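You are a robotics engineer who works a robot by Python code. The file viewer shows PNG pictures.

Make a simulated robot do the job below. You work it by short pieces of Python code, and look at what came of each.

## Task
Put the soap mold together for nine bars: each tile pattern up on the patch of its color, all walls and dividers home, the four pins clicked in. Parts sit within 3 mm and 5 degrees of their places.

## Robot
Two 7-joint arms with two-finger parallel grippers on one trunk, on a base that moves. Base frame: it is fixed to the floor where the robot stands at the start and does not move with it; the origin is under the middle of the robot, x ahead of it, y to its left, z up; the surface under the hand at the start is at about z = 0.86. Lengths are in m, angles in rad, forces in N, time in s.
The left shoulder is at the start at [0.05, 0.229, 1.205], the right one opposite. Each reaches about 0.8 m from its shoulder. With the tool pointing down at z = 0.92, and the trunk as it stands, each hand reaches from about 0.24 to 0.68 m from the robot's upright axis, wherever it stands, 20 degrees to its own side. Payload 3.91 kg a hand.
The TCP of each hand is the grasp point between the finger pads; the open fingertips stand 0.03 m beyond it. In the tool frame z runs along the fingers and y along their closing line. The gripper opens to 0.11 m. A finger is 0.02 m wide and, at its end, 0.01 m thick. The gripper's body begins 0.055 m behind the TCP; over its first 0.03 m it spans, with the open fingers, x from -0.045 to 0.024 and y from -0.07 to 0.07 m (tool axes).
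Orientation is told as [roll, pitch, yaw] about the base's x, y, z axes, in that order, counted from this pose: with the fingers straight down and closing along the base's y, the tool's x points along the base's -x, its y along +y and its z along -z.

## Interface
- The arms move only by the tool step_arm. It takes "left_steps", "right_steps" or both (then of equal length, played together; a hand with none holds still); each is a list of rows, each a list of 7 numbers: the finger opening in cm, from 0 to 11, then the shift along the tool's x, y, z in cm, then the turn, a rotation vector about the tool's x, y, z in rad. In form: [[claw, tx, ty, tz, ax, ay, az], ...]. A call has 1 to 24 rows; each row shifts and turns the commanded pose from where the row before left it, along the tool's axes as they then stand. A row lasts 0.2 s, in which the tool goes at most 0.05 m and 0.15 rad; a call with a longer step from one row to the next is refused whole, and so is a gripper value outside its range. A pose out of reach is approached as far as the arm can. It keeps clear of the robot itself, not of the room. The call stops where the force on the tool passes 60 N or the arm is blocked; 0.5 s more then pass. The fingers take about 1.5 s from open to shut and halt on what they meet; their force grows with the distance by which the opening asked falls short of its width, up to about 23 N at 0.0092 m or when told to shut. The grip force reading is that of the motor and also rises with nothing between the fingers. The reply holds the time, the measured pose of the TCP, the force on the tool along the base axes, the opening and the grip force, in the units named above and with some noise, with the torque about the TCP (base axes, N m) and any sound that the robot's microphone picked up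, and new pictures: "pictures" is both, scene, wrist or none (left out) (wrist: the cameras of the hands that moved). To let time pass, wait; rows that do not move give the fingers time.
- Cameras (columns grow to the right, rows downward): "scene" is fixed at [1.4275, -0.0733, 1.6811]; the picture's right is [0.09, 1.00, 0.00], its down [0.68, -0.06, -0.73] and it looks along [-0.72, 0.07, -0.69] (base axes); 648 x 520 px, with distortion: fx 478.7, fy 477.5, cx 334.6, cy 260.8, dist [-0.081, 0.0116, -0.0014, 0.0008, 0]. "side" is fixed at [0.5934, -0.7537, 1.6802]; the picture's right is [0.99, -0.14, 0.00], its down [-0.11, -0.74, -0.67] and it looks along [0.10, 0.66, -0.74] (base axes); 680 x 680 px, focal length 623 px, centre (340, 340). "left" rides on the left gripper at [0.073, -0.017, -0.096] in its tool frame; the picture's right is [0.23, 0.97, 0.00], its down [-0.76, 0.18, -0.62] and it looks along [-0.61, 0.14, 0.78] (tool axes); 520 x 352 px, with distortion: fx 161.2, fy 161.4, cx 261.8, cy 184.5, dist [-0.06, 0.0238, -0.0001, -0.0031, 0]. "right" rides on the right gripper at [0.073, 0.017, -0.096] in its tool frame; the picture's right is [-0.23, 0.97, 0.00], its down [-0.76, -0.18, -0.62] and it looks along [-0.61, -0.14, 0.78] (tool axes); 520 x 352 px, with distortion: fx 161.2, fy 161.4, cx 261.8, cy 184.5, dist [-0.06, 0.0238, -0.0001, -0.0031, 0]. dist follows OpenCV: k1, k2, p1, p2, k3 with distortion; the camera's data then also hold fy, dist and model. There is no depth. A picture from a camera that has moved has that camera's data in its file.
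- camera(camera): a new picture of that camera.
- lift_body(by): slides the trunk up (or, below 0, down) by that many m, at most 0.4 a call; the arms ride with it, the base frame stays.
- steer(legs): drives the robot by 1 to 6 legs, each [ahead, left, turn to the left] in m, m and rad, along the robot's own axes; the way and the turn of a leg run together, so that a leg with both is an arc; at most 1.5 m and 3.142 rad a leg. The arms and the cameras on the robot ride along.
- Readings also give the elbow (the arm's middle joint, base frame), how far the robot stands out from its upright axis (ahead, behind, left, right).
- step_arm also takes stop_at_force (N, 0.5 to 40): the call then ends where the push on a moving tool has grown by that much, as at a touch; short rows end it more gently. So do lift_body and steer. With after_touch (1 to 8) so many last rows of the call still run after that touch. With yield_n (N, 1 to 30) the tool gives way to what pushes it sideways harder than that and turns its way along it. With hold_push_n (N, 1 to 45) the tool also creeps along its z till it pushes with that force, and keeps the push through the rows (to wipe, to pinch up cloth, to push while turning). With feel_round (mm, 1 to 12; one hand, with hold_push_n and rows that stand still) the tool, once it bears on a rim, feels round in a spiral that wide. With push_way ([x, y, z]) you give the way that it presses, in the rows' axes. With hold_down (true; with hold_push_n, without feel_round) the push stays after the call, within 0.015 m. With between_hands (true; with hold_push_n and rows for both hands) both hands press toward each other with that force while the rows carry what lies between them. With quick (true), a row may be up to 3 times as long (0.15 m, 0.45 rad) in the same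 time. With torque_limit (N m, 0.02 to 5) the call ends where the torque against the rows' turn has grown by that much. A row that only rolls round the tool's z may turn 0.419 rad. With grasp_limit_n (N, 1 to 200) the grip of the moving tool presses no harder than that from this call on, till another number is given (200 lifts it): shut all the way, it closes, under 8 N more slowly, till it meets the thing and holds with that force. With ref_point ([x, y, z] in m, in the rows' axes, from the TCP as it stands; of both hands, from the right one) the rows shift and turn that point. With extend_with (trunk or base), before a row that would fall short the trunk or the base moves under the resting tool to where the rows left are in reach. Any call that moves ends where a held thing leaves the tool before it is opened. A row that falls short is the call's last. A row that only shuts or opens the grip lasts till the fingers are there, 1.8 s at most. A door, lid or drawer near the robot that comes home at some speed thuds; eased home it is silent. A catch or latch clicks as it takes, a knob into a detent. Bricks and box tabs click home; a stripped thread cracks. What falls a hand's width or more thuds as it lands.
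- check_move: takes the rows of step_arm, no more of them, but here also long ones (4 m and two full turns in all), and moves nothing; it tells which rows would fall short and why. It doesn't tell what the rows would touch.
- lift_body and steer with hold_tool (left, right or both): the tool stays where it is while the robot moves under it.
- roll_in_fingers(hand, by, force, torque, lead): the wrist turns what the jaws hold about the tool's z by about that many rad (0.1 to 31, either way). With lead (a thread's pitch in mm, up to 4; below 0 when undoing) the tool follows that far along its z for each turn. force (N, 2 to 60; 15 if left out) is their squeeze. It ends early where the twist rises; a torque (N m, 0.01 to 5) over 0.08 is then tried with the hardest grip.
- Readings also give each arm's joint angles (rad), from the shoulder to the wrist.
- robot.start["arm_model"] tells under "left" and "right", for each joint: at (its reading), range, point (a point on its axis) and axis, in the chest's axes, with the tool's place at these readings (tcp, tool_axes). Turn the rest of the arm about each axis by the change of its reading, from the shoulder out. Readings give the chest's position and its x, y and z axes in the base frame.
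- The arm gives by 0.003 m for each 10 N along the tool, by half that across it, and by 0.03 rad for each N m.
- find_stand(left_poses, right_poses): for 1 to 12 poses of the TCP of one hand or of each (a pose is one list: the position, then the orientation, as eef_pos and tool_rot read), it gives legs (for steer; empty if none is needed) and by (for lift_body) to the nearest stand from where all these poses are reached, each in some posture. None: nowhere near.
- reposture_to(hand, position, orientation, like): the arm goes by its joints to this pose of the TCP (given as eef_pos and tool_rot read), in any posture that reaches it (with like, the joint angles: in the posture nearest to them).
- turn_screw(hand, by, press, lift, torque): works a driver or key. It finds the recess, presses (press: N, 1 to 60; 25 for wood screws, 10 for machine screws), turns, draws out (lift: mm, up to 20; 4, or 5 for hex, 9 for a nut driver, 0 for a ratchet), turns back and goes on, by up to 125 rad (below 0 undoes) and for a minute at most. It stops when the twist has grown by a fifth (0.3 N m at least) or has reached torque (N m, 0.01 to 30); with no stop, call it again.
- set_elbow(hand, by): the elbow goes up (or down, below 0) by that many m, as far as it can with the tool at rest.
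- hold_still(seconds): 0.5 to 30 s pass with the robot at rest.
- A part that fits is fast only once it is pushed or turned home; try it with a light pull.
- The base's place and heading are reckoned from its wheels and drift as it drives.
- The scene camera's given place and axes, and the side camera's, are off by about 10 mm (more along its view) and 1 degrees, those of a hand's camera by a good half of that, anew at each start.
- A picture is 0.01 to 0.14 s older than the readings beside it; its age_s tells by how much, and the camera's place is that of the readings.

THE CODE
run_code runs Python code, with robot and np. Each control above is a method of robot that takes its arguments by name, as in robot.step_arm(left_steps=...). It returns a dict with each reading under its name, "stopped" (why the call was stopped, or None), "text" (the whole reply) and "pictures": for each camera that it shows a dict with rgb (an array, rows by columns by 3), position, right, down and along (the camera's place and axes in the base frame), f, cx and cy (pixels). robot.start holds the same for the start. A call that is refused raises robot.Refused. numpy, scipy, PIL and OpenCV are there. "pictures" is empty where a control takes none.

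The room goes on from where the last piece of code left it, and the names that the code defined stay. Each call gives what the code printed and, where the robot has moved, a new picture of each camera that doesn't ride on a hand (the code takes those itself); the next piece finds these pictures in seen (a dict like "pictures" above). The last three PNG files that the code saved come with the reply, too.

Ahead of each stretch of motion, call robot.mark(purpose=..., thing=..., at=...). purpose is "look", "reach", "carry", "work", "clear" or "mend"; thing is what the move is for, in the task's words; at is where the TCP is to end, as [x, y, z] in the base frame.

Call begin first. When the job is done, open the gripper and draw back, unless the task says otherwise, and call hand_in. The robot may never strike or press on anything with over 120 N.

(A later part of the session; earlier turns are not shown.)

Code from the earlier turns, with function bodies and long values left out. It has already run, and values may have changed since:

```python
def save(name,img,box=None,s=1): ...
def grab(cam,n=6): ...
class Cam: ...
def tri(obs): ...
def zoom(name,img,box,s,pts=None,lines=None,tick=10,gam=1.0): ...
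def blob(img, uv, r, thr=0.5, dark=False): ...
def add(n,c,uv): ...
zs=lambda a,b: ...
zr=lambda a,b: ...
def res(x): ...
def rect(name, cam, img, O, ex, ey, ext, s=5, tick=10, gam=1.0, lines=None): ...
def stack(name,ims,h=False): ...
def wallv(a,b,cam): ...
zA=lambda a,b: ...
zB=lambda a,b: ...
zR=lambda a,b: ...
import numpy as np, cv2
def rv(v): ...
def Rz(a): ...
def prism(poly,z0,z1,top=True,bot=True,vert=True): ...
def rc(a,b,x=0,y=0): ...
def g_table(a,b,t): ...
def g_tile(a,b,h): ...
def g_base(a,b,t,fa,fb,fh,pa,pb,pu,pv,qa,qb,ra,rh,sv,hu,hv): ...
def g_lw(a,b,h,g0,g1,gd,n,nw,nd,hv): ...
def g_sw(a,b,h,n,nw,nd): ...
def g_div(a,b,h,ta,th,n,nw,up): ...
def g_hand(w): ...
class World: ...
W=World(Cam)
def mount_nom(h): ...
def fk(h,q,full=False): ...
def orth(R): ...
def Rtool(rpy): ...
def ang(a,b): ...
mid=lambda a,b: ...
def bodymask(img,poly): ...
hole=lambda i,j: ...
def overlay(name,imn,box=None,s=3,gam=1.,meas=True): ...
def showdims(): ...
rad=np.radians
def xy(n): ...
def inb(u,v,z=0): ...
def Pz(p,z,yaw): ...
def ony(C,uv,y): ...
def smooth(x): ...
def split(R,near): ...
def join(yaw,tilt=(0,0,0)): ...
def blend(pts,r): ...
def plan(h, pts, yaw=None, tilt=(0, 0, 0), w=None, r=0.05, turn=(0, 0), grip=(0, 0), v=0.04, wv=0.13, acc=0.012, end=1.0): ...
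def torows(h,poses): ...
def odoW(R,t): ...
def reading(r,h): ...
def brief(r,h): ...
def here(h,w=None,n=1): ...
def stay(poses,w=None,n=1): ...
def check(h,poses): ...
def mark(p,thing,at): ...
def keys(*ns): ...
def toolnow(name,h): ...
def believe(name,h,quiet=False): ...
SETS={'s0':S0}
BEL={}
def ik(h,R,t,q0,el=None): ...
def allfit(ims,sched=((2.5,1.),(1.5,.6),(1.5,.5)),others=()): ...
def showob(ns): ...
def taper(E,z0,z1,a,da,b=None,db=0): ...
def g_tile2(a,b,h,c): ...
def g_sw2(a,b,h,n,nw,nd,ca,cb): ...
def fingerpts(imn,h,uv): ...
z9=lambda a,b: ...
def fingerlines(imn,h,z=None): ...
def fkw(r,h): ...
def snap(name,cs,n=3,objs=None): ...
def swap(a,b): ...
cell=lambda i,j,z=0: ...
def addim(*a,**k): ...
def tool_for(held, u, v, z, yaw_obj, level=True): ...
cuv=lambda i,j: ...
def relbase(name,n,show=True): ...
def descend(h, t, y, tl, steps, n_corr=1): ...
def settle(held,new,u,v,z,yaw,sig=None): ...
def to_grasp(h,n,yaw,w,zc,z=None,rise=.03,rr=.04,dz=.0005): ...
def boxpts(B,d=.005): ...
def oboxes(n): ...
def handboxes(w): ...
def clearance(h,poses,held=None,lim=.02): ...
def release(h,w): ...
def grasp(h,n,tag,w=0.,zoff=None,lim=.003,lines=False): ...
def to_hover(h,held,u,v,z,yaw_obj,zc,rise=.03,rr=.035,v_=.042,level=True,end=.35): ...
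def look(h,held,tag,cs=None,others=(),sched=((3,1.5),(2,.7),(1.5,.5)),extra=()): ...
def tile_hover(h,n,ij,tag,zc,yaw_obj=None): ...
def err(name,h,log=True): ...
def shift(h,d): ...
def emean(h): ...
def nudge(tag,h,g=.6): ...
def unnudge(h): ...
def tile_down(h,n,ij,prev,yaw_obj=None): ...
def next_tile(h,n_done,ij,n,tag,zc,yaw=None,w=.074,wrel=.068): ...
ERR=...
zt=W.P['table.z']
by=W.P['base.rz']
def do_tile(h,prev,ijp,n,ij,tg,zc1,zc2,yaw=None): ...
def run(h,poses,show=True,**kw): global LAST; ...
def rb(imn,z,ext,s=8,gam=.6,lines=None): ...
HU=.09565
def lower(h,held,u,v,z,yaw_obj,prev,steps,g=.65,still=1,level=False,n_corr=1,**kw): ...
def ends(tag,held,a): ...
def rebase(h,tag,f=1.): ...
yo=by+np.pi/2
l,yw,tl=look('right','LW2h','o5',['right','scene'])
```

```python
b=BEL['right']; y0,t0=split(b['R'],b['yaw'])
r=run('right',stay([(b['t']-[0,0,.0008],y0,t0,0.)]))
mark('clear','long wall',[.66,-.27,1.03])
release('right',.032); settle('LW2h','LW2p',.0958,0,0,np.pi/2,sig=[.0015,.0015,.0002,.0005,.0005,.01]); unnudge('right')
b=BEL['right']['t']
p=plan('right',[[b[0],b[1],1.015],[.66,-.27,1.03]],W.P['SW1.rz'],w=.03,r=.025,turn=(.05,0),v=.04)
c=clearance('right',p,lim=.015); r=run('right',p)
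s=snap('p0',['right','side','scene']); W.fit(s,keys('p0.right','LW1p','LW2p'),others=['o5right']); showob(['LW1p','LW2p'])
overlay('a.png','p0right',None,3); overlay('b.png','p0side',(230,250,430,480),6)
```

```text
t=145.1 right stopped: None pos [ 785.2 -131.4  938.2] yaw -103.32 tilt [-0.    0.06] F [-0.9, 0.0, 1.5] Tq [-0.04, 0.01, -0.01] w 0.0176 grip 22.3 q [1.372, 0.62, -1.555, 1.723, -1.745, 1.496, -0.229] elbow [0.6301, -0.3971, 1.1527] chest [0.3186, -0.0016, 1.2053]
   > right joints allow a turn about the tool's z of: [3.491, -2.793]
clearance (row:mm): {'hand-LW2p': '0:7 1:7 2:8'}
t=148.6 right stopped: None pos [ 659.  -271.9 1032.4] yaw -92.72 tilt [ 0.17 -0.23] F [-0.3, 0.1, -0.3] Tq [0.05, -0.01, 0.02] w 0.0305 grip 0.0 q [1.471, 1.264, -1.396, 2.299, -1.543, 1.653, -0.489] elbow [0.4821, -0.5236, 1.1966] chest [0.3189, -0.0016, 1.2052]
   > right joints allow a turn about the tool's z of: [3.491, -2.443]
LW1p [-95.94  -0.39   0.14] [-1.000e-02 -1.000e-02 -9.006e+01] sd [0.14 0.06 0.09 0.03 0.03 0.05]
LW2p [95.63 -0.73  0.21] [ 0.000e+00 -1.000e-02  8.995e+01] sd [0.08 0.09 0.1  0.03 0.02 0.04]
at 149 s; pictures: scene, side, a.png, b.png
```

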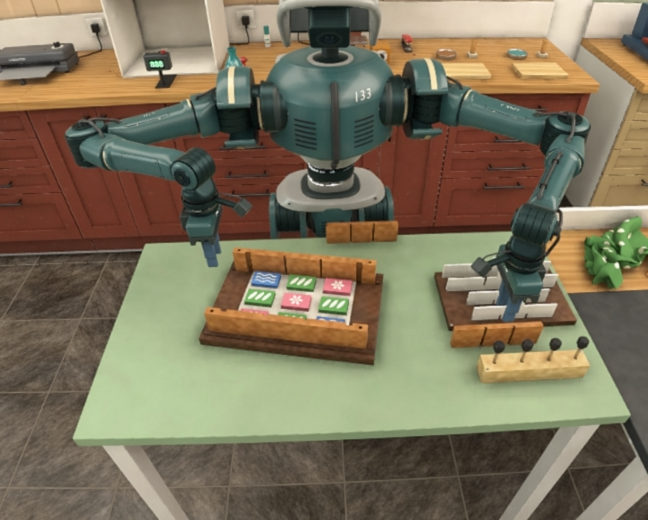

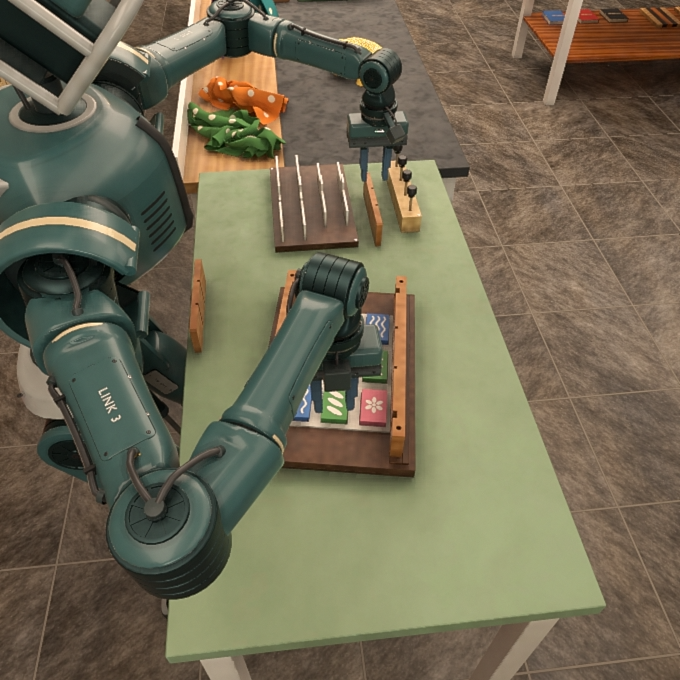

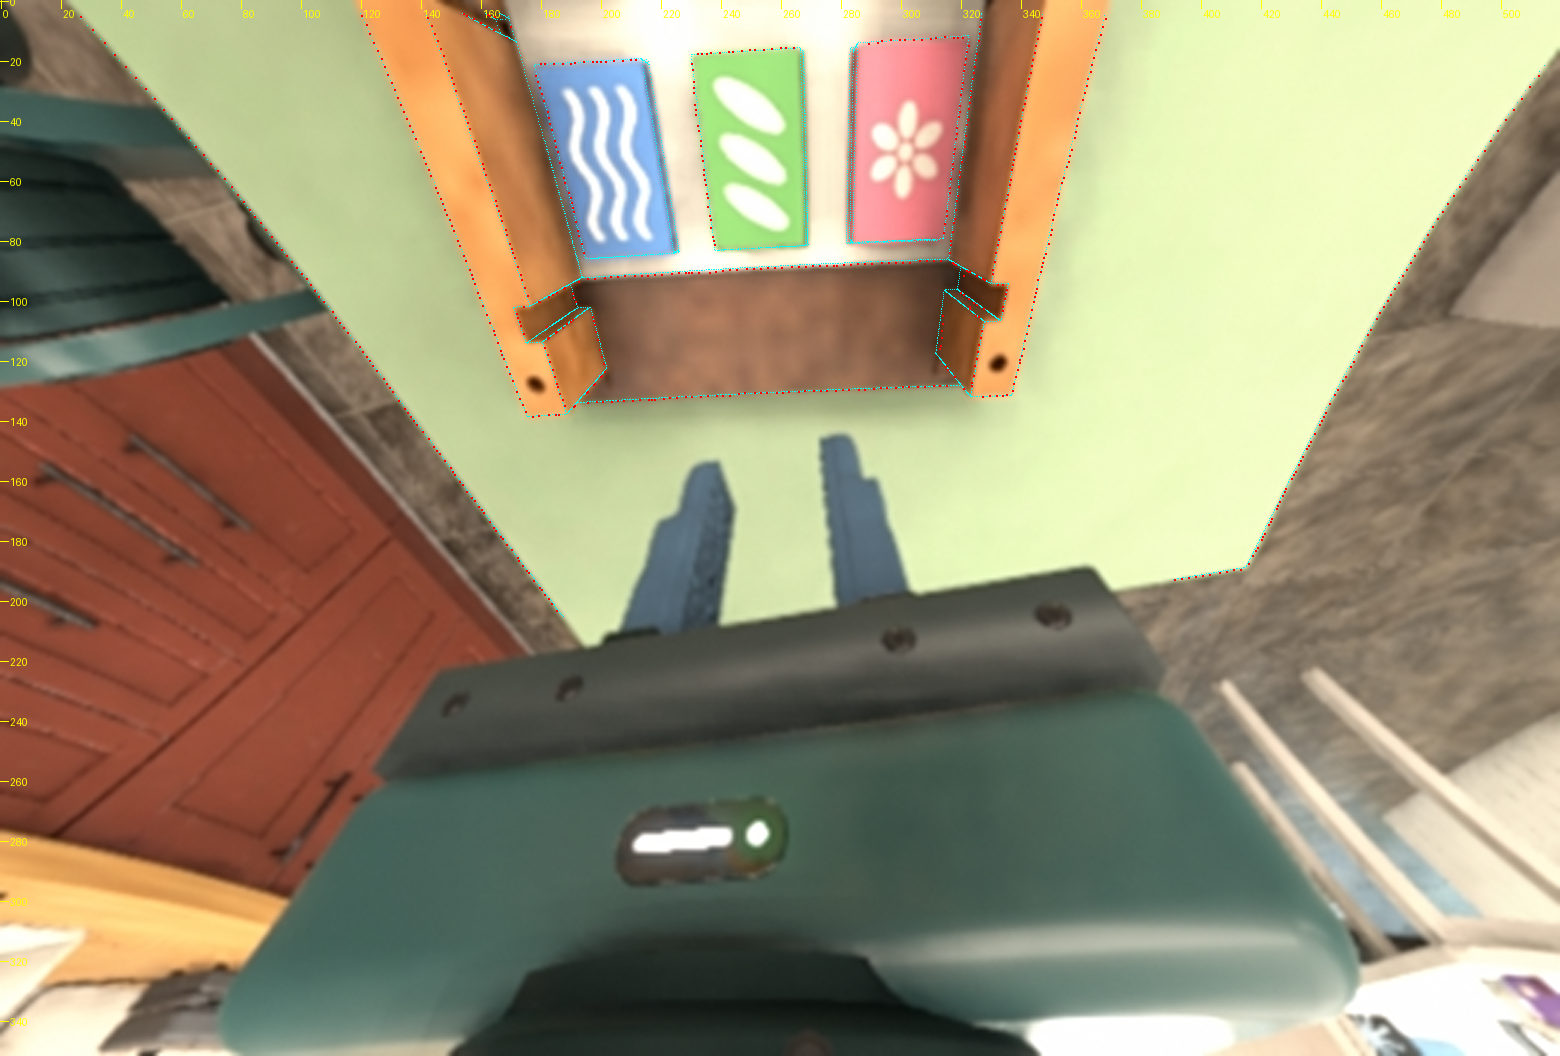

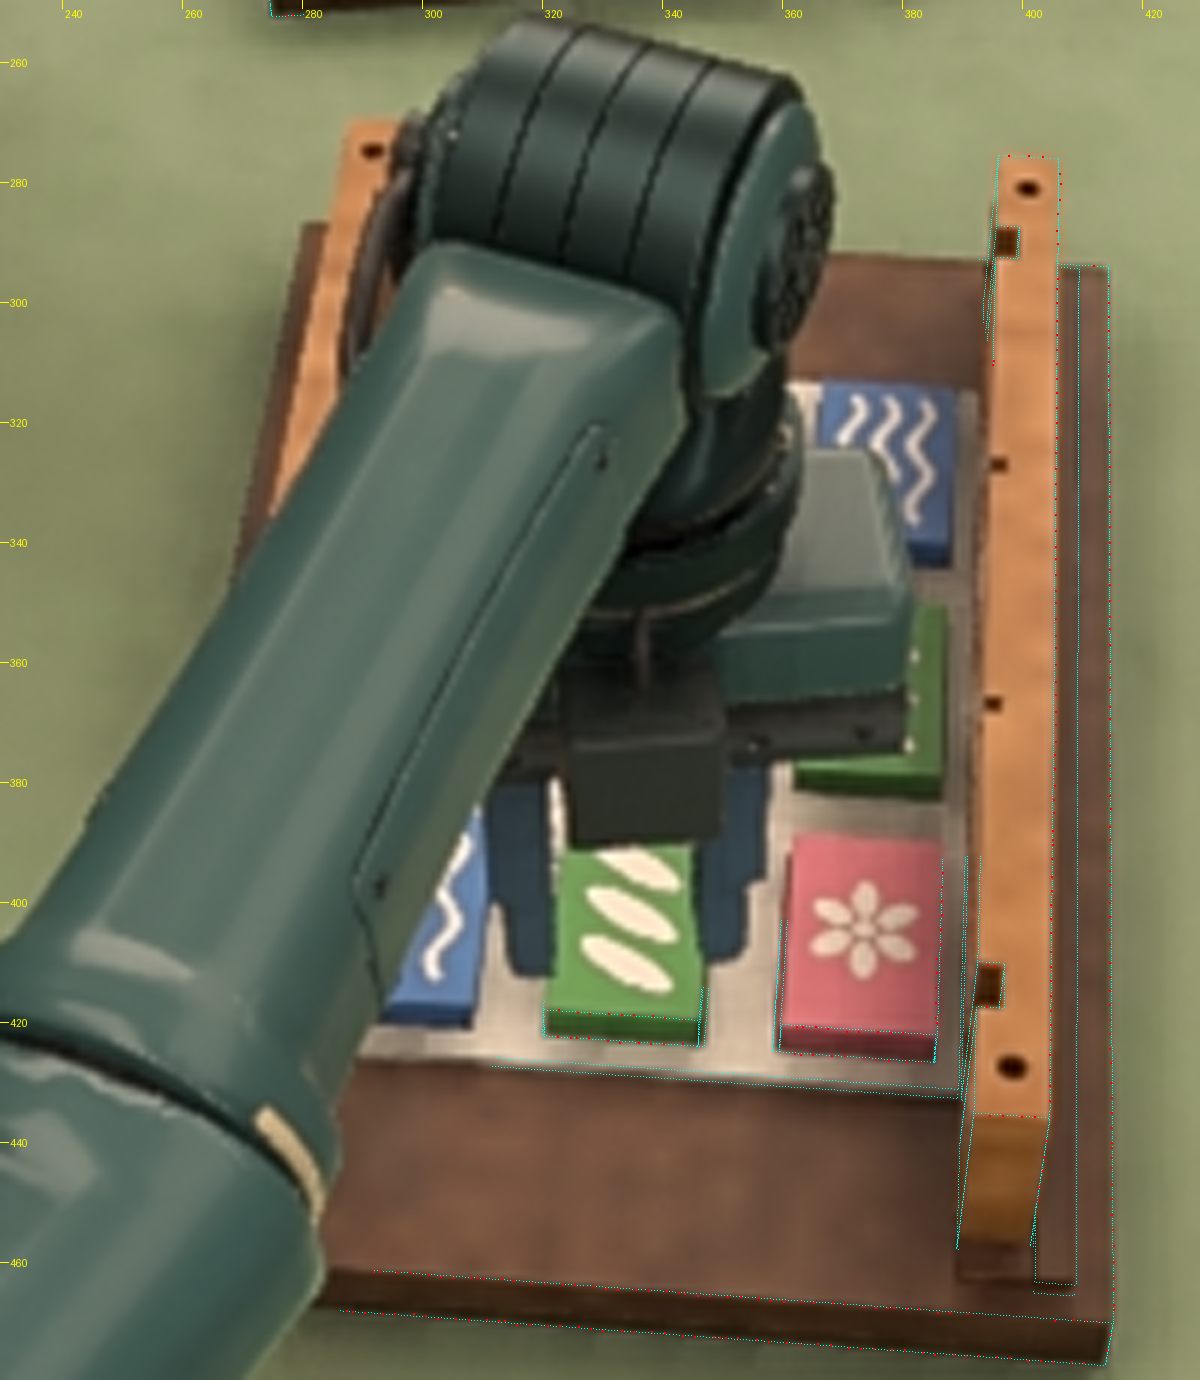

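```python
KEEP2=['i1left','h1left','g1left','f1left','n2right','n1right','p0right','p0side','p0scene','o2right','o2scene']
W.fit(['i1left','h1left','g1left','f1left','b1left','c1left','s0side','s0scene'],keys('SW2','i1.left','h1.left','g1.left','f1.left'),((1.5,.5),)); showob(['SW2'])
unnudge('left'); ERR['left'].pop('i1',None)
g=np.array([*xy('SW2'),zt+.064])
p=plan('left',[[g[0],g[1],zt+.11],g],W.P['SW2.rz']+np.pi,w=.028,r=.01,turn=(0,.04),v=.03,end=.5); clearance('left',p,lim=.02)
mark('reach','short wall',g); r=run('left',stay(p))
grasp('left','SW2','q1')
overlay('a.png','q1left',None,3)
```

```text
SW2 [826.38 304.33   0.  ] [  0.     0.   -92.36] sd [0.04 0.06 0.   0.   0.   0.03]
clearance (row:mm): {'hand-SW2': '2:9 3:8 4:8 5:8'}
t=150.0 left stopped: None pos [826.9 304.7 922.3] yaw 87.59 tilt [ 0.29 -0.06] F [-0.5, 0.2, 0.2] Tq [0.01, -0.04, -0.01] w 0.0286 grip 0.1 q [1.438, 0.906, -1.676, 1.529, 1.497, -1.365, 2.162] elbow [0.5723, 0.4564, 1.1726] chest [0.3189, -0.0016, 1.2052]
   > left joints allow a turn about the tool's z of: [5.061, -0.698]
seen - commanded [ 0.18  0.28 -0.83] [ 0.05  0.27 -0.06]  seen - read [-0.15 -0.25 -0.18] [-0.   -0.02 -0.01]
q1left 666 edges med 0.15 px; table:62/0.07 SW2:220/0.27 rack:194/0.13 block:190/0.12
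SW2 in hand [ -0.3  -0.1 -63.2] yaw -179.9
t=150.8 left stopped: None pos [827.  304.7 922.4] yaw 87.59 tilt [ 0.23 -0.06] F [1.1, -0.4, -0.4] Tq [-0.03, -0.01, -0.02] w 0.0118 grip 23.1 q [1.438, 0.906, -1.676, 1.529, 1.497, -1.365, 2.162] elbow [0.5723, 0.4564, 1.1726] chest [0.3189, -0.0016, 1.2052]
   > left joints allow a turn about the tool's z of: [5.061, -0.698]
at 151 s; pictures: scene, side, a.png
```

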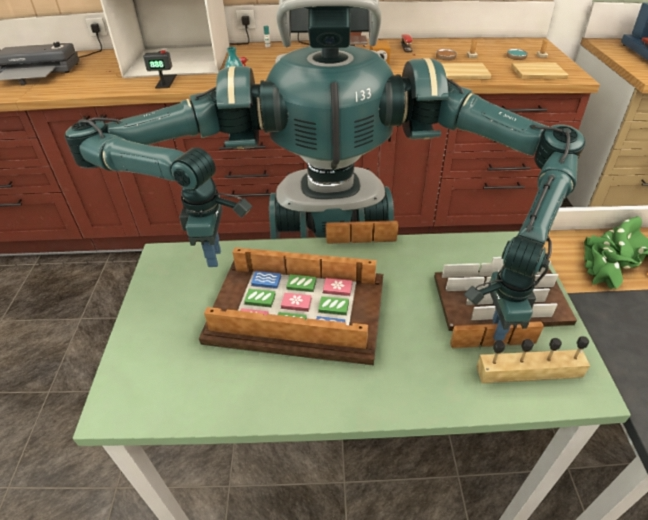

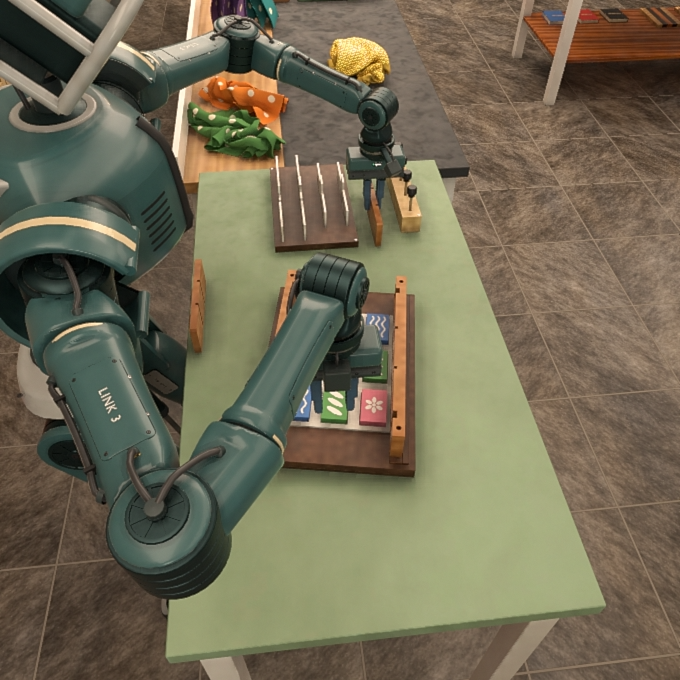

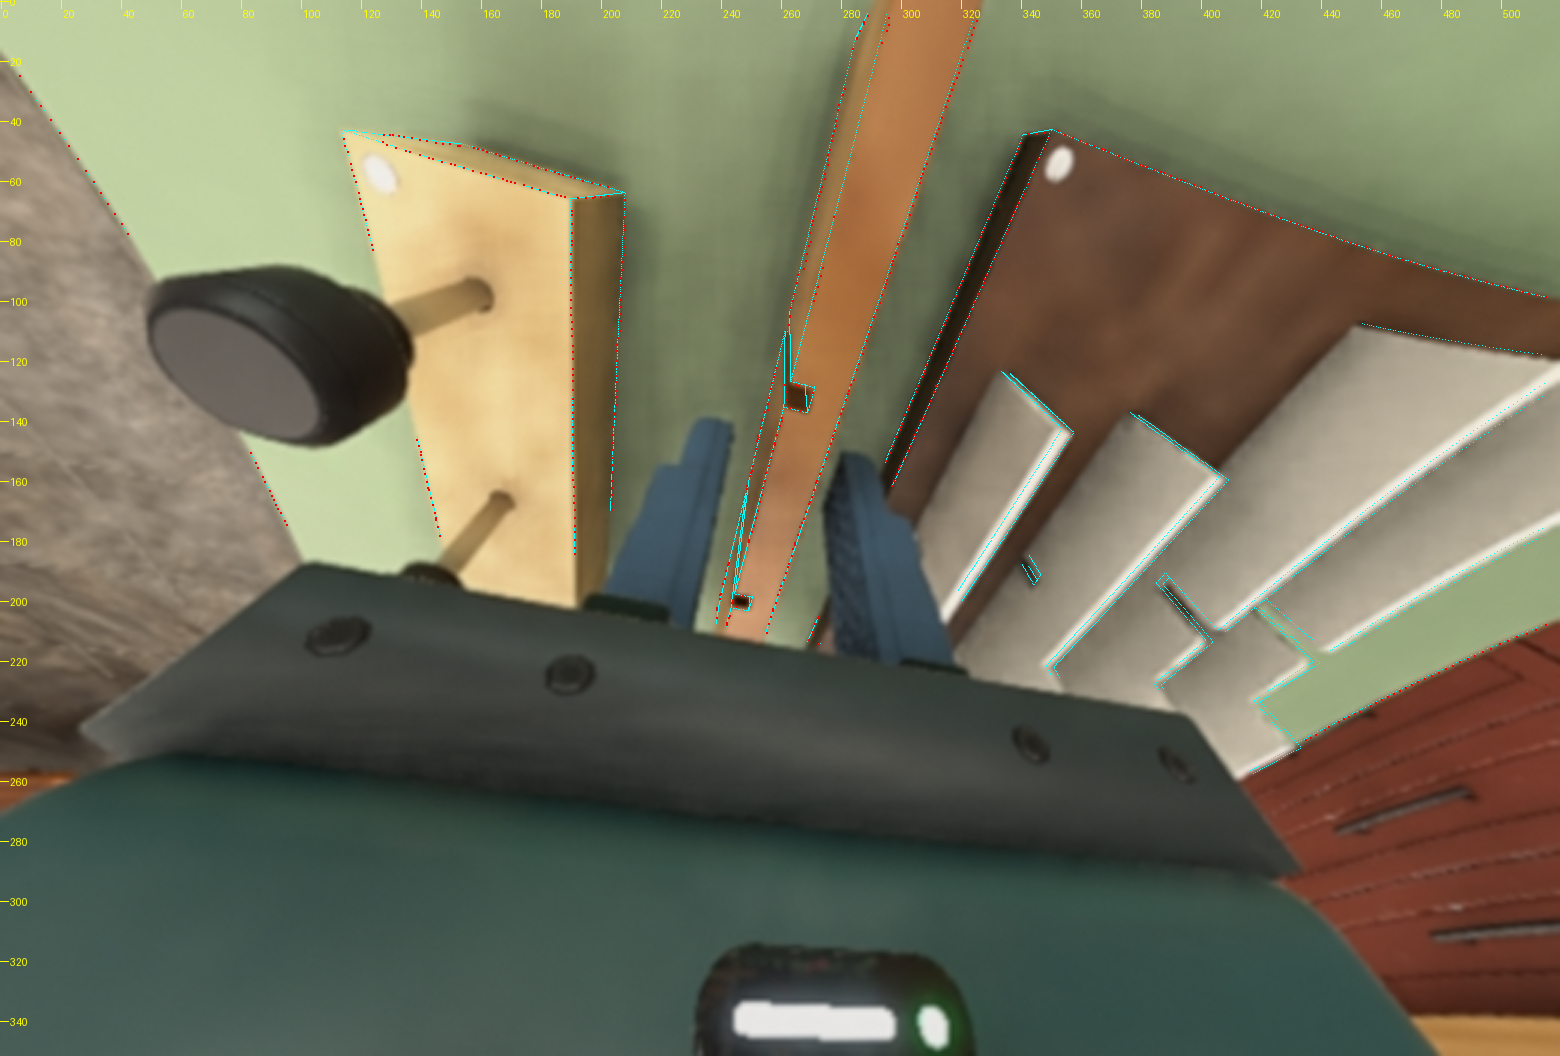

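```python
def wrapto(y,ref): return y-2*np.pi*np.round((y-ref)/(2*np.pi))
yo=by+np.pi; VS=.1295
t,y,tl=tool_for('SW2h',0,VS,.068,yo); y=wrapto(y,0); b=BEL['left']['t']; zc=zt+.064+.122
p=plan('left',[[b[0],b[1],zc],[t[0],t[1],zc],t],y,tl,r=[.025,.018],turn=(.11,.04),v=.038,wv=.125,end=.3)
c=clearance('left',p,'SW2h',.02); txt=robot.check_move(left_steps=torows('left',p)[:24])['text']; print(len(p),txt,np.degrees(y))
zoom('a.png',W.im['d1right']['img'],(330,0,430,120),10)
i1=zoom(None,W.im['o2right']['img'],(30,130,110,185),12); i2=zoom(None,W.im['n2right']['img'],(15,75,110,120),10); i3=zoom(None,W.im['c1right']['img'],(0,65,95,105),10)
stack('b.png',[i1,i2,i3])
```

```text
clearance (row:mm): {'held-table': '0:4 1:17', 'held-LW1p': '22:16 23:10 24:8', 'held-LW2p': '22:16 23:10 24:8'}
25 every row is in reach -13.204744814669743
at 151 s; pictures: scene, side, a.png, b.png
```

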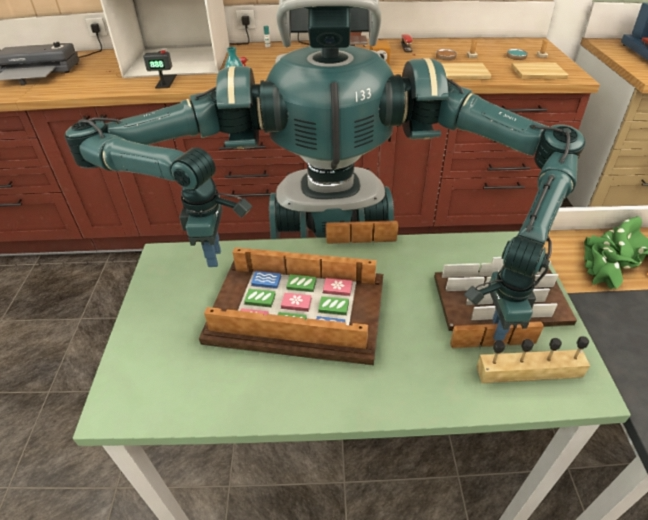

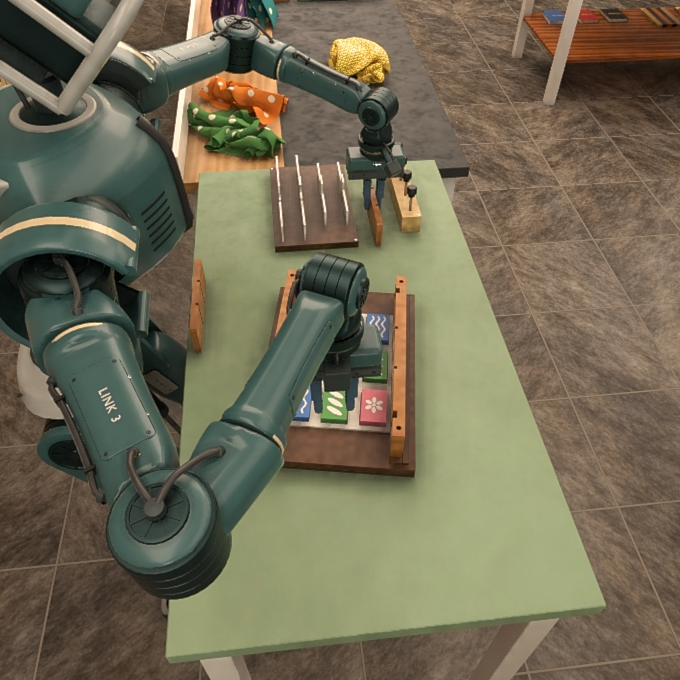

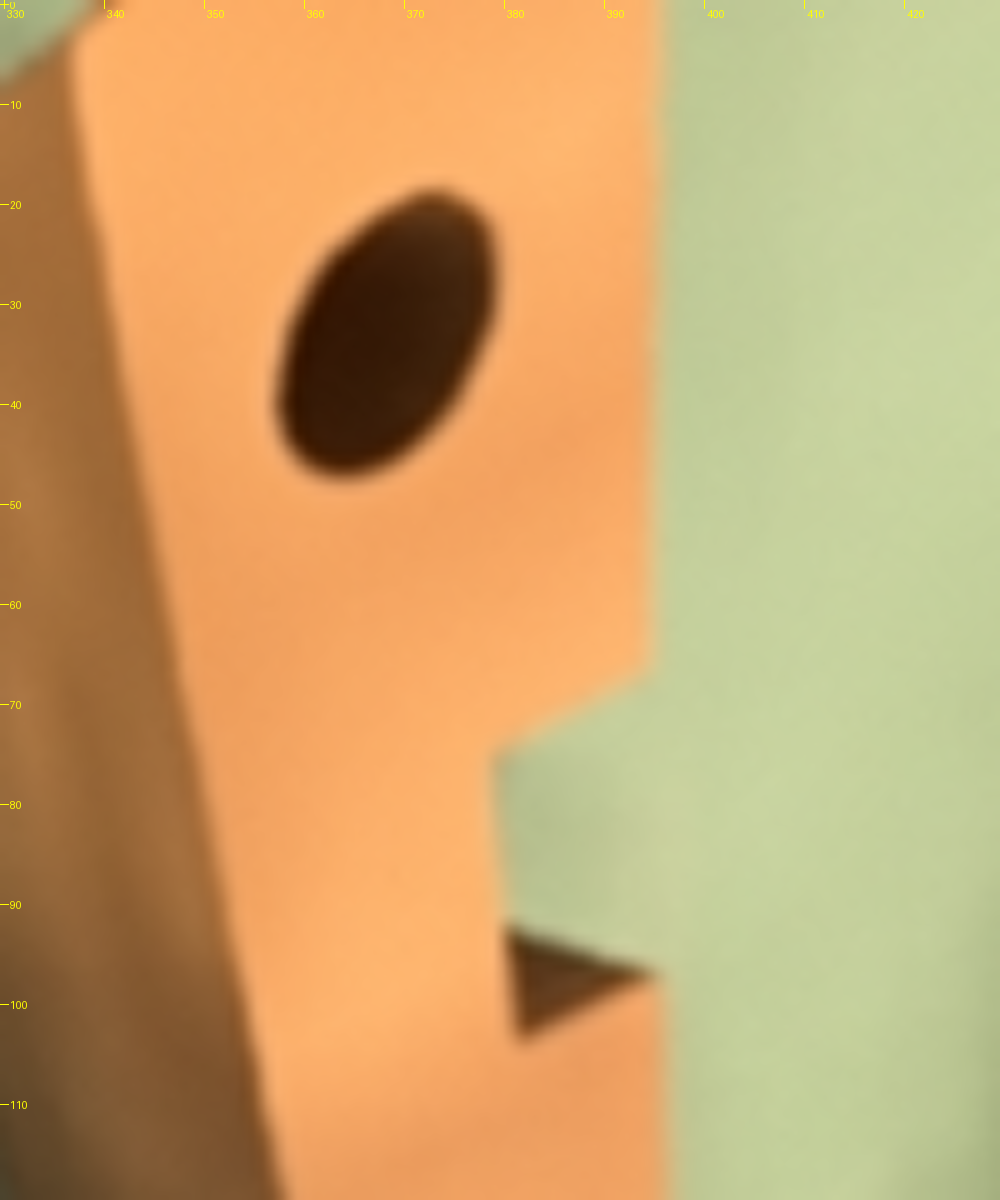

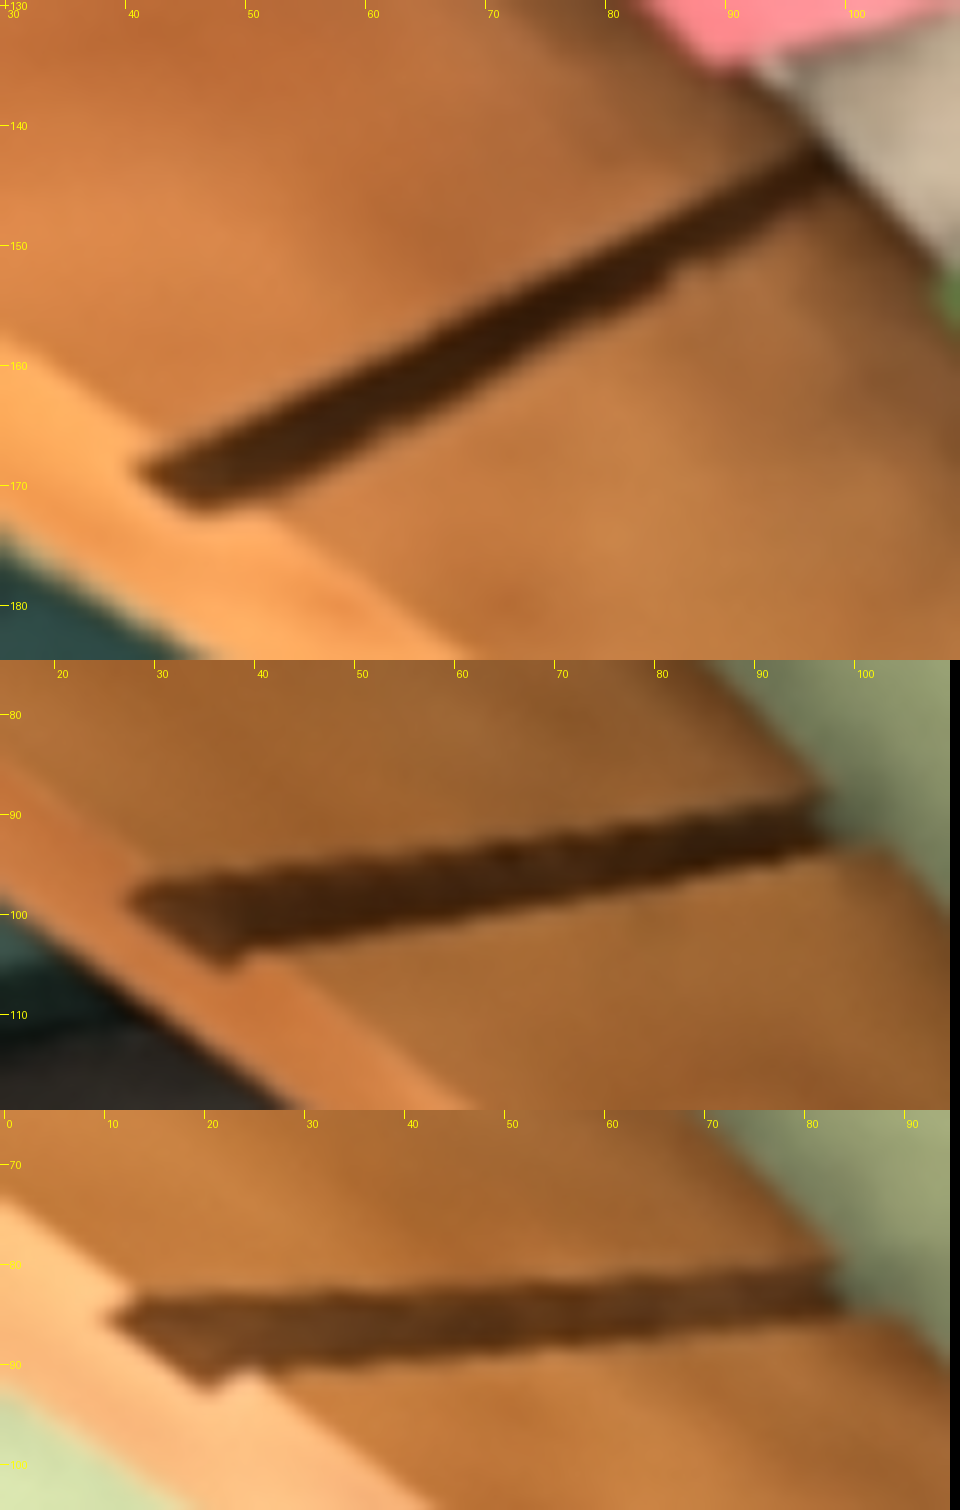

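```python
p=plan('left',[[b[0],b[1],zc],[t[0],t[1],zc],t],y,tl,r=[.025,.018],turn=(.11,.04),v=.045,wv=.142,acc=.014,end=.3); print(len(p))
mark('carry','short wall',t-[0,0,.068])
r=run('left',stay(p,n=min(2,24-len(p))))
for k,sg in(('x',.002),('z',.0015),('ry',.02)): W.prior['SW2h.'+k]=(W.P['SW2h.'+k],sg)
look('left','SW2h','q2',['left','side','scene'],sched=((3,1.5),(2,.7),(1.5,.5)),extra=['LW1p','LW2p'],others=SETS['p0']); ends('q2','SW2h',.092); showob(['LW1p','LW2p'])
overlay('a.png','q2left',None,3); overlay('b.png','q2scene',(300,230,410,360),10)
```

```text
22
t=155.7 left stopped: None pos [ 723.5   16.6 1010.6] yaw -13.43 tilt [0.23 0.4 ] F [-0.5, 0.3, -1.9] Tq [0.01, -0.01, -0.01] w 0.0118 grip 23.2 q [1.59, 0.332, -1.602, 1.805, 1.588, -1.548, 1.237] elbow [0.6662, 0.3093, 1.208] chest [0.3181, -0.0021, 1.2031]
   > left joints allow a turn about the tool's z of: [4.189, -1.745]
seen - commanded [-0.03 -1.1  -2.1 ] [0.3  0.33 0.01]  seen - read [-0.41  0.15 -0.45] [0.01 0.   0.18]
q2left 1474 edges med 0.11 px; table:32/0.10 base:253/0.11 PAp:68/0.07 PBp:75/0.11 PCp:44/0.15 GAp:63/0.13 GBp:38/0.11 GCp:51/0.11 GDp:93/0.25 BAp:37/0.19 BBp:26/0.15 LW1p:48/0.20 LW2p:188/0.08 SW2h:162/0.19 rack:159/0.06 block:137/0.14
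SW2h [ -0.32  -0.16 -62.56] [   0.19   -0.21 -180.1 ] sd [0.23 0.08 0.24 0.08 0.15 0.06]
SW2h in base (mm) [ -0.19 128.5   66.52] yaw 179.90 tilt about u,v [0.03 0.6 ]
  lower ends in base: [[91.8, 128.35, 65.56], [-92.18, 128.66, 67.48]]
LW1p [-9.608e+01 -3.600e-01  6.000e-02] [-1.000e-02  0.000e+00 -8.999e+01] sd [0.06 0.05 0.1  0.03 0.03 0.02]
LW2p [95.59 -0.7   0.16] [ 0.000e+00 -2.000e-02  8.996e+01] sd [0.05 0.06 0.05 0.03 0.02 0.02]
at 156 s; pictures: scene, side, a.png, b.png
```

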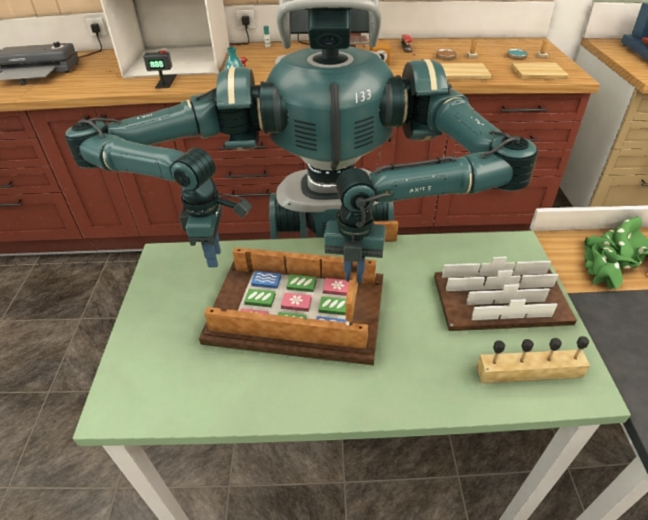

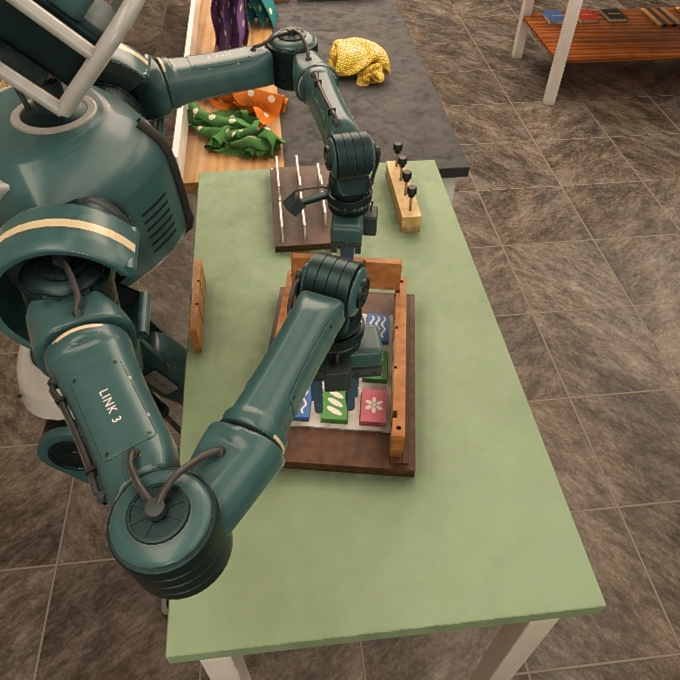

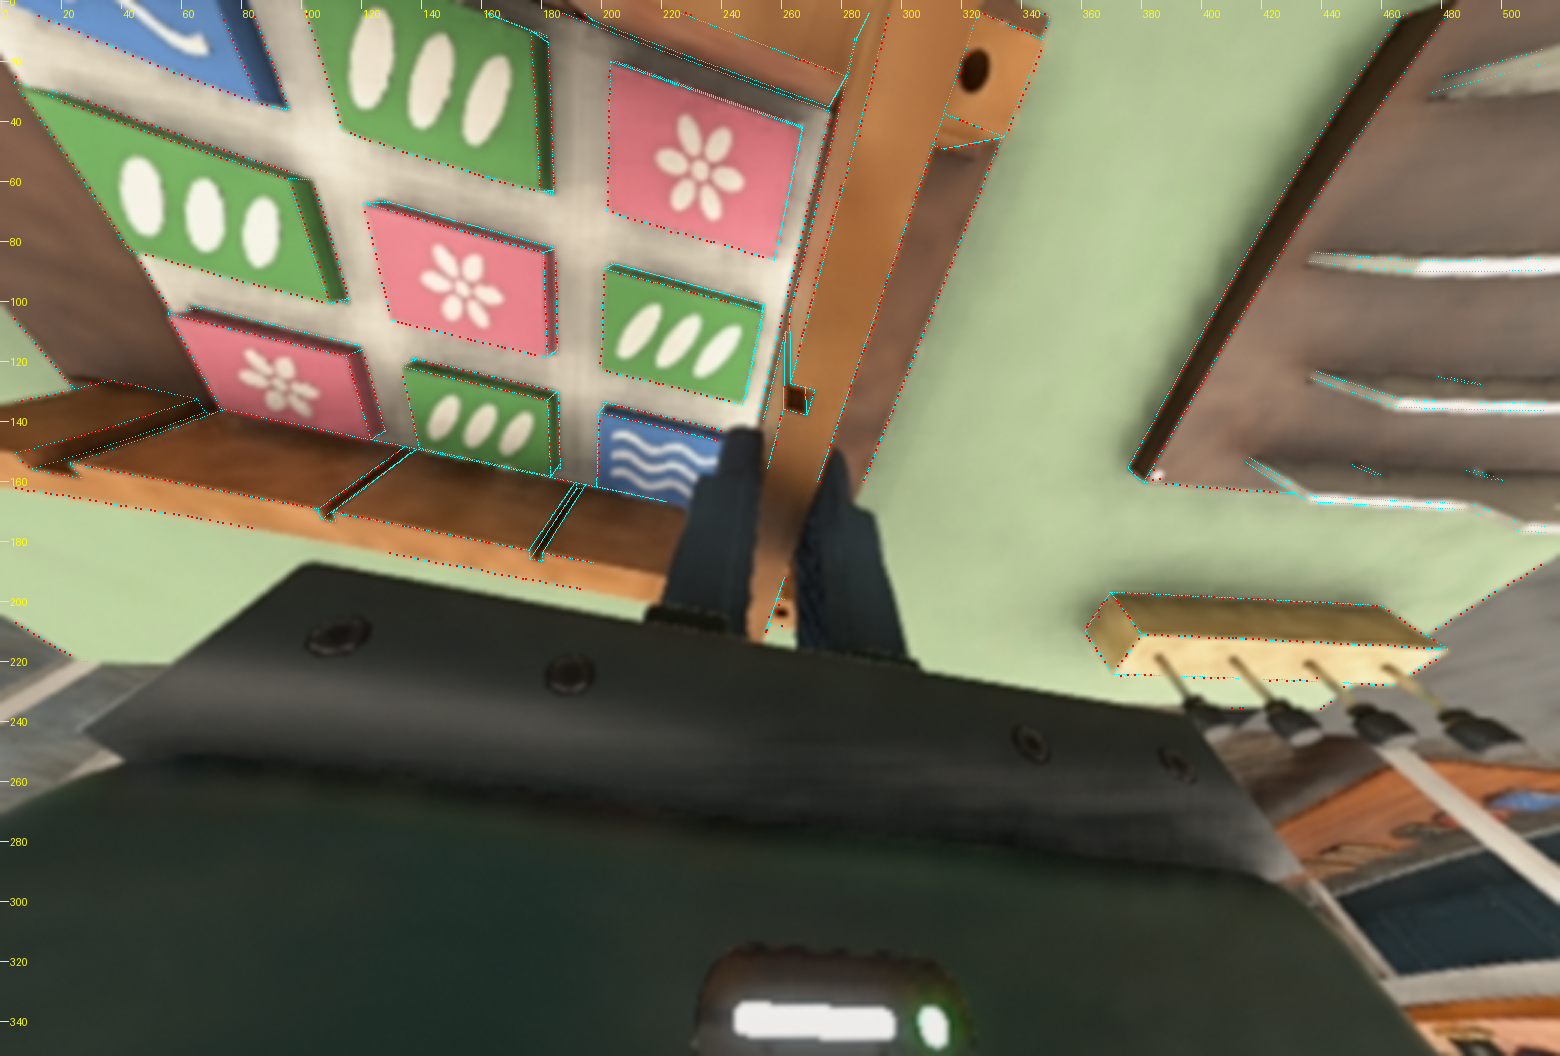

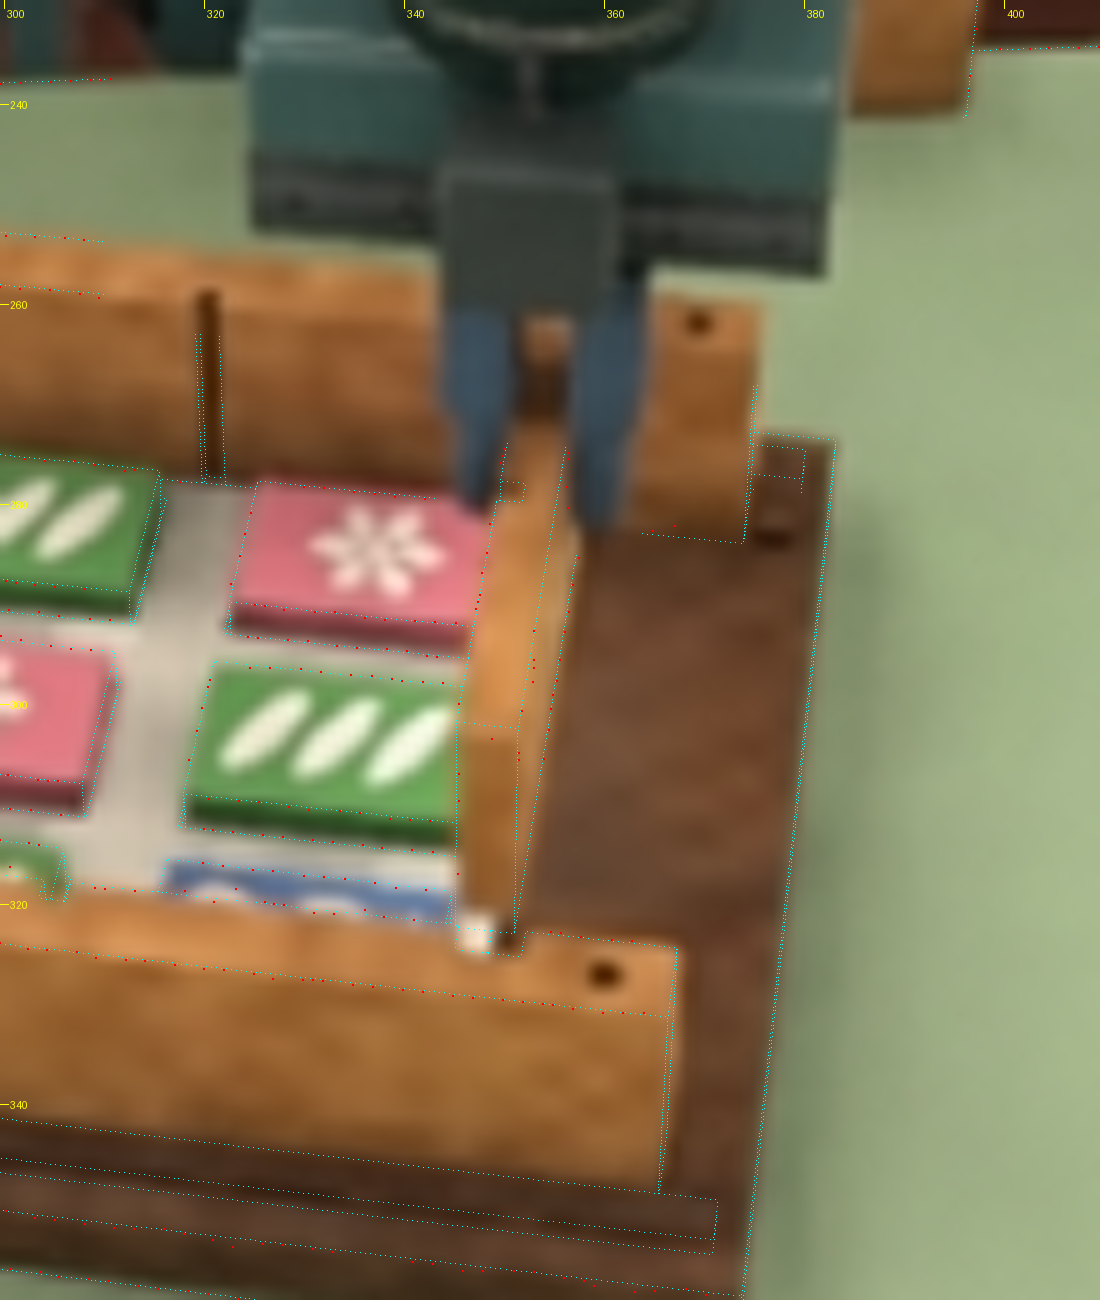

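```python
src10=r'''
def groove(n,x,depth):
    # middle of a groove's mouth region in the mold base frame
    R,t=W.T(n); return R@np.array([x,depth,0])+t
def gerr(tag,held,a,G):
    im=W.im[SETS[tag][0]]; R,t=W.pose(held,im); Rb_,tb=W.pose('base')
    E=[(R@[s*a,0,0]+t-tb)@Rb_ for s in(-1,1)]
    if np.linalg.norm((E[0]-G[0])[:2])>np.linalg.norm((E[1]-G[0])[:2]): E=E[::-1]
    ax=(G[1]-G[0]); ax[2]=0; ax/=np.linalg.norm(ax); nr=np.cross([0,0,1],ax)
    lat=np.array([(e-g)@nr for e,g in zip(E,G)]); al=((E[0]+E[1]-G[0]-G[1])/2)@ax; z=np.array([e[2] for e in E])
    print('  ends: sideways',(lat*1e3).round(2),'(n=%s)'%nr[:2].round(0),'along %.2f'%(al*1e3),'(%s)'%ax[:2].round(0),'height',(z*1e3).round(1))
    return dict(lat=lat,al=al,z=z,ax=Rb_@ax,nr=Rb_@nr,a=a)
def trim(h,E,dzs,gl=.65,ga=.65,gy=0.,gp=0.,still=1,n_corr=1,extra=0.,**kw):
    # lower by the steps dzs (mm) and take out the measured errors by these gains
    b=BEL[h]; y0,t0=split(b['R'],b['yaw']); d=-E['nr']*(gl*E['lat'].mean()-extra)-E['ax']*ga*E['al']
    dy=-gy*(E['lat'][1]-E['lat'][0])/(2*E['a']); dp=gp*(E['z'][1]-E['z'][0])/(2*E['a'])
    R2=rv(E['nr']*dp)@Rz(dy)@b['R']; y,tl=split(R2,y0)
    t=b['t']+d-[0,0,np.sum(dzs)*1e-3]
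    return run(h,stay(descend(h,t,y,tl,dzs,n_corr),n=still),**kw)
'''
exec(src10)
gm=(W.P['L.g0']+W.P['L.g1'])/2
Gp=lambda:[groove('LW1p',-gm,W.P['L.b']-W.P['L.gd']),groove('LW2p',gm,W.P['L.b']-W.P['L.gd'])]
print(np.array(Gp())*1e3)
E=gerr('q2','SW2h',.092,Gp())
r=trim('left',E,[2,1.8],gl=.6,ga=.3,show=False)
look('left','SW2h','q3',['left','scene'],others=SETS['q2']); E=gerr('q3','SW2h',.092,Gp())
```

```text
[[-9.37690373e+01  1.29529599e+02  5.80848537e-02]
 [ 9.33432238e+01  1.29188327e+02  1.93747544e-01]]
  ends: sideways [-0.87 -0.85] (n=[0. 1.]) along 0.02 ([ 1. -0.]) height [67.5 65.6]
seen - commanded [-0.14 -0.04 -1.23] [ 0.3   0.31 -0.21]  seen - read [-1.64  0.37  0.89] [ 0.01 -0.06 -0.04]
q3left 1518 edges med 0.11 px; table:32/0.06 base:274/0.10 PAp:69/0.07 PBp:73/0.13 PCp:46/0.15 GAp:64/0.18 GBp:38/0.11 GCp:55/0.09 GDp:93/0.23 BAp:36/0.15 BBp:28/0.15 LW1p:51/0.29 LW2p:189/0.08 SW2h:178/0.20 rack:153/0.05 block:139/0.14
SW2h [ -0.36  -0.26 -62.56] [   0.28   -0.23 -180.07] sd [0.2  0.05 0.21 0.06 0.14 0.04]
SW2h in base (mm) [ -0.57 129.92  63.58] yaw 179.72 tilt about u,v [-0.06  0.6 ]
  ends: sideways [0.85 0.28] (n=[0. 1.]) along -0.35 ([ 1. -0.]) height [64.6 62.6]
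at 157 s; pictures: scene, side
```

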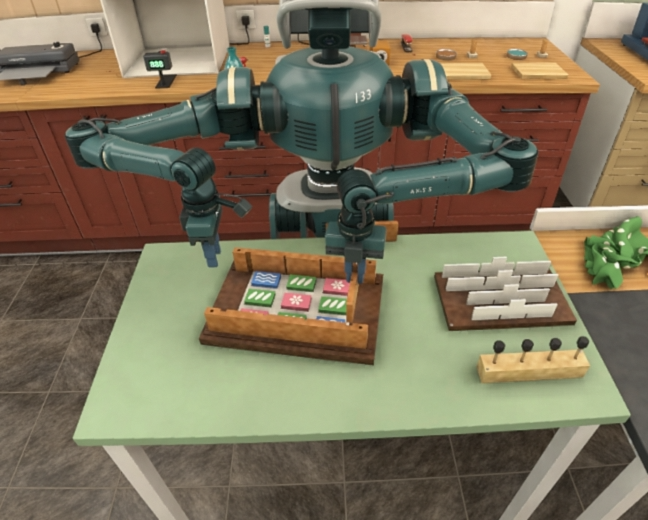

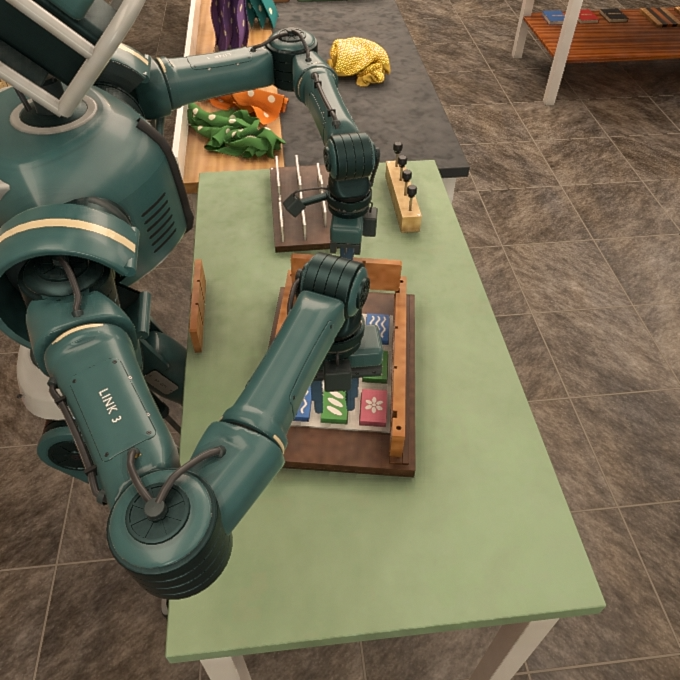

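```python
r=trim('left',E,[.8,1,1,1,1.2,1.2,1.5,1.5],gl=.6,ga=.3,still=1,stop_at_force=3)
look('left','SW2h','q4',['left','scene']); E=gerr('q4','SW2h',.092,Gp())
```

```text
t=158.5 left stopped: None pos [722.9  18.2 996.4] yaw -13.37 tilt [0.17 0.4 ] F [0.1, 0.9, -0.5] Tq [-0.01, -0.03, 0.01] w 0.0118 grip 23.2 q [1.569, 0.333, -1.618, 1.806, 1.562, -1.531, 1.237] elbow [0.6647, 0.311, 1.2004] chest [0.3181, -0.0021, 1.2031]
   > left joints allow a turn about the tool's z of: [4.189, -1.745]
seen - commanded [-0.89 -0.28 -1.82] [ 0.31  0.33 -0.2 ]  seen - read [-0.45 -0.52  0.63] [ 0.06 -0.03 -0.08]
q4left 1481 edges med 0.11 px; table:29/0.10 base:281/0.08 PAp:73/0.08 PBp:78/0.08 PCp:48/0.21 GAp:67/0.16 GBp:41/0.13 GCp:59/0.09 GDp:88/0.16 BAp:32/0.20 BBp:34/0.09 LW1p:53/0.31 LW2p:143/0.11 SW2h:158/0.21 rack:158/0.06 block:139/0.14
SW2h [ -0.87  -0.23 -63.67] [   0.3    -0.99 -180.05] sd [0.44 0.08 0.36 0.08 0.3  0.06]
SW2h in base (mm) [ -1.69 129.23  52.69] yaw 179.75 tilt about u,v [-0.07  1.39]
  ends: sideways [ 0.1  -0.37] (n=[0. 1.]) along -1.47 ([ 1. -0.]) height [54.9 50.5]
at 159 s; pictures: scene, side
```

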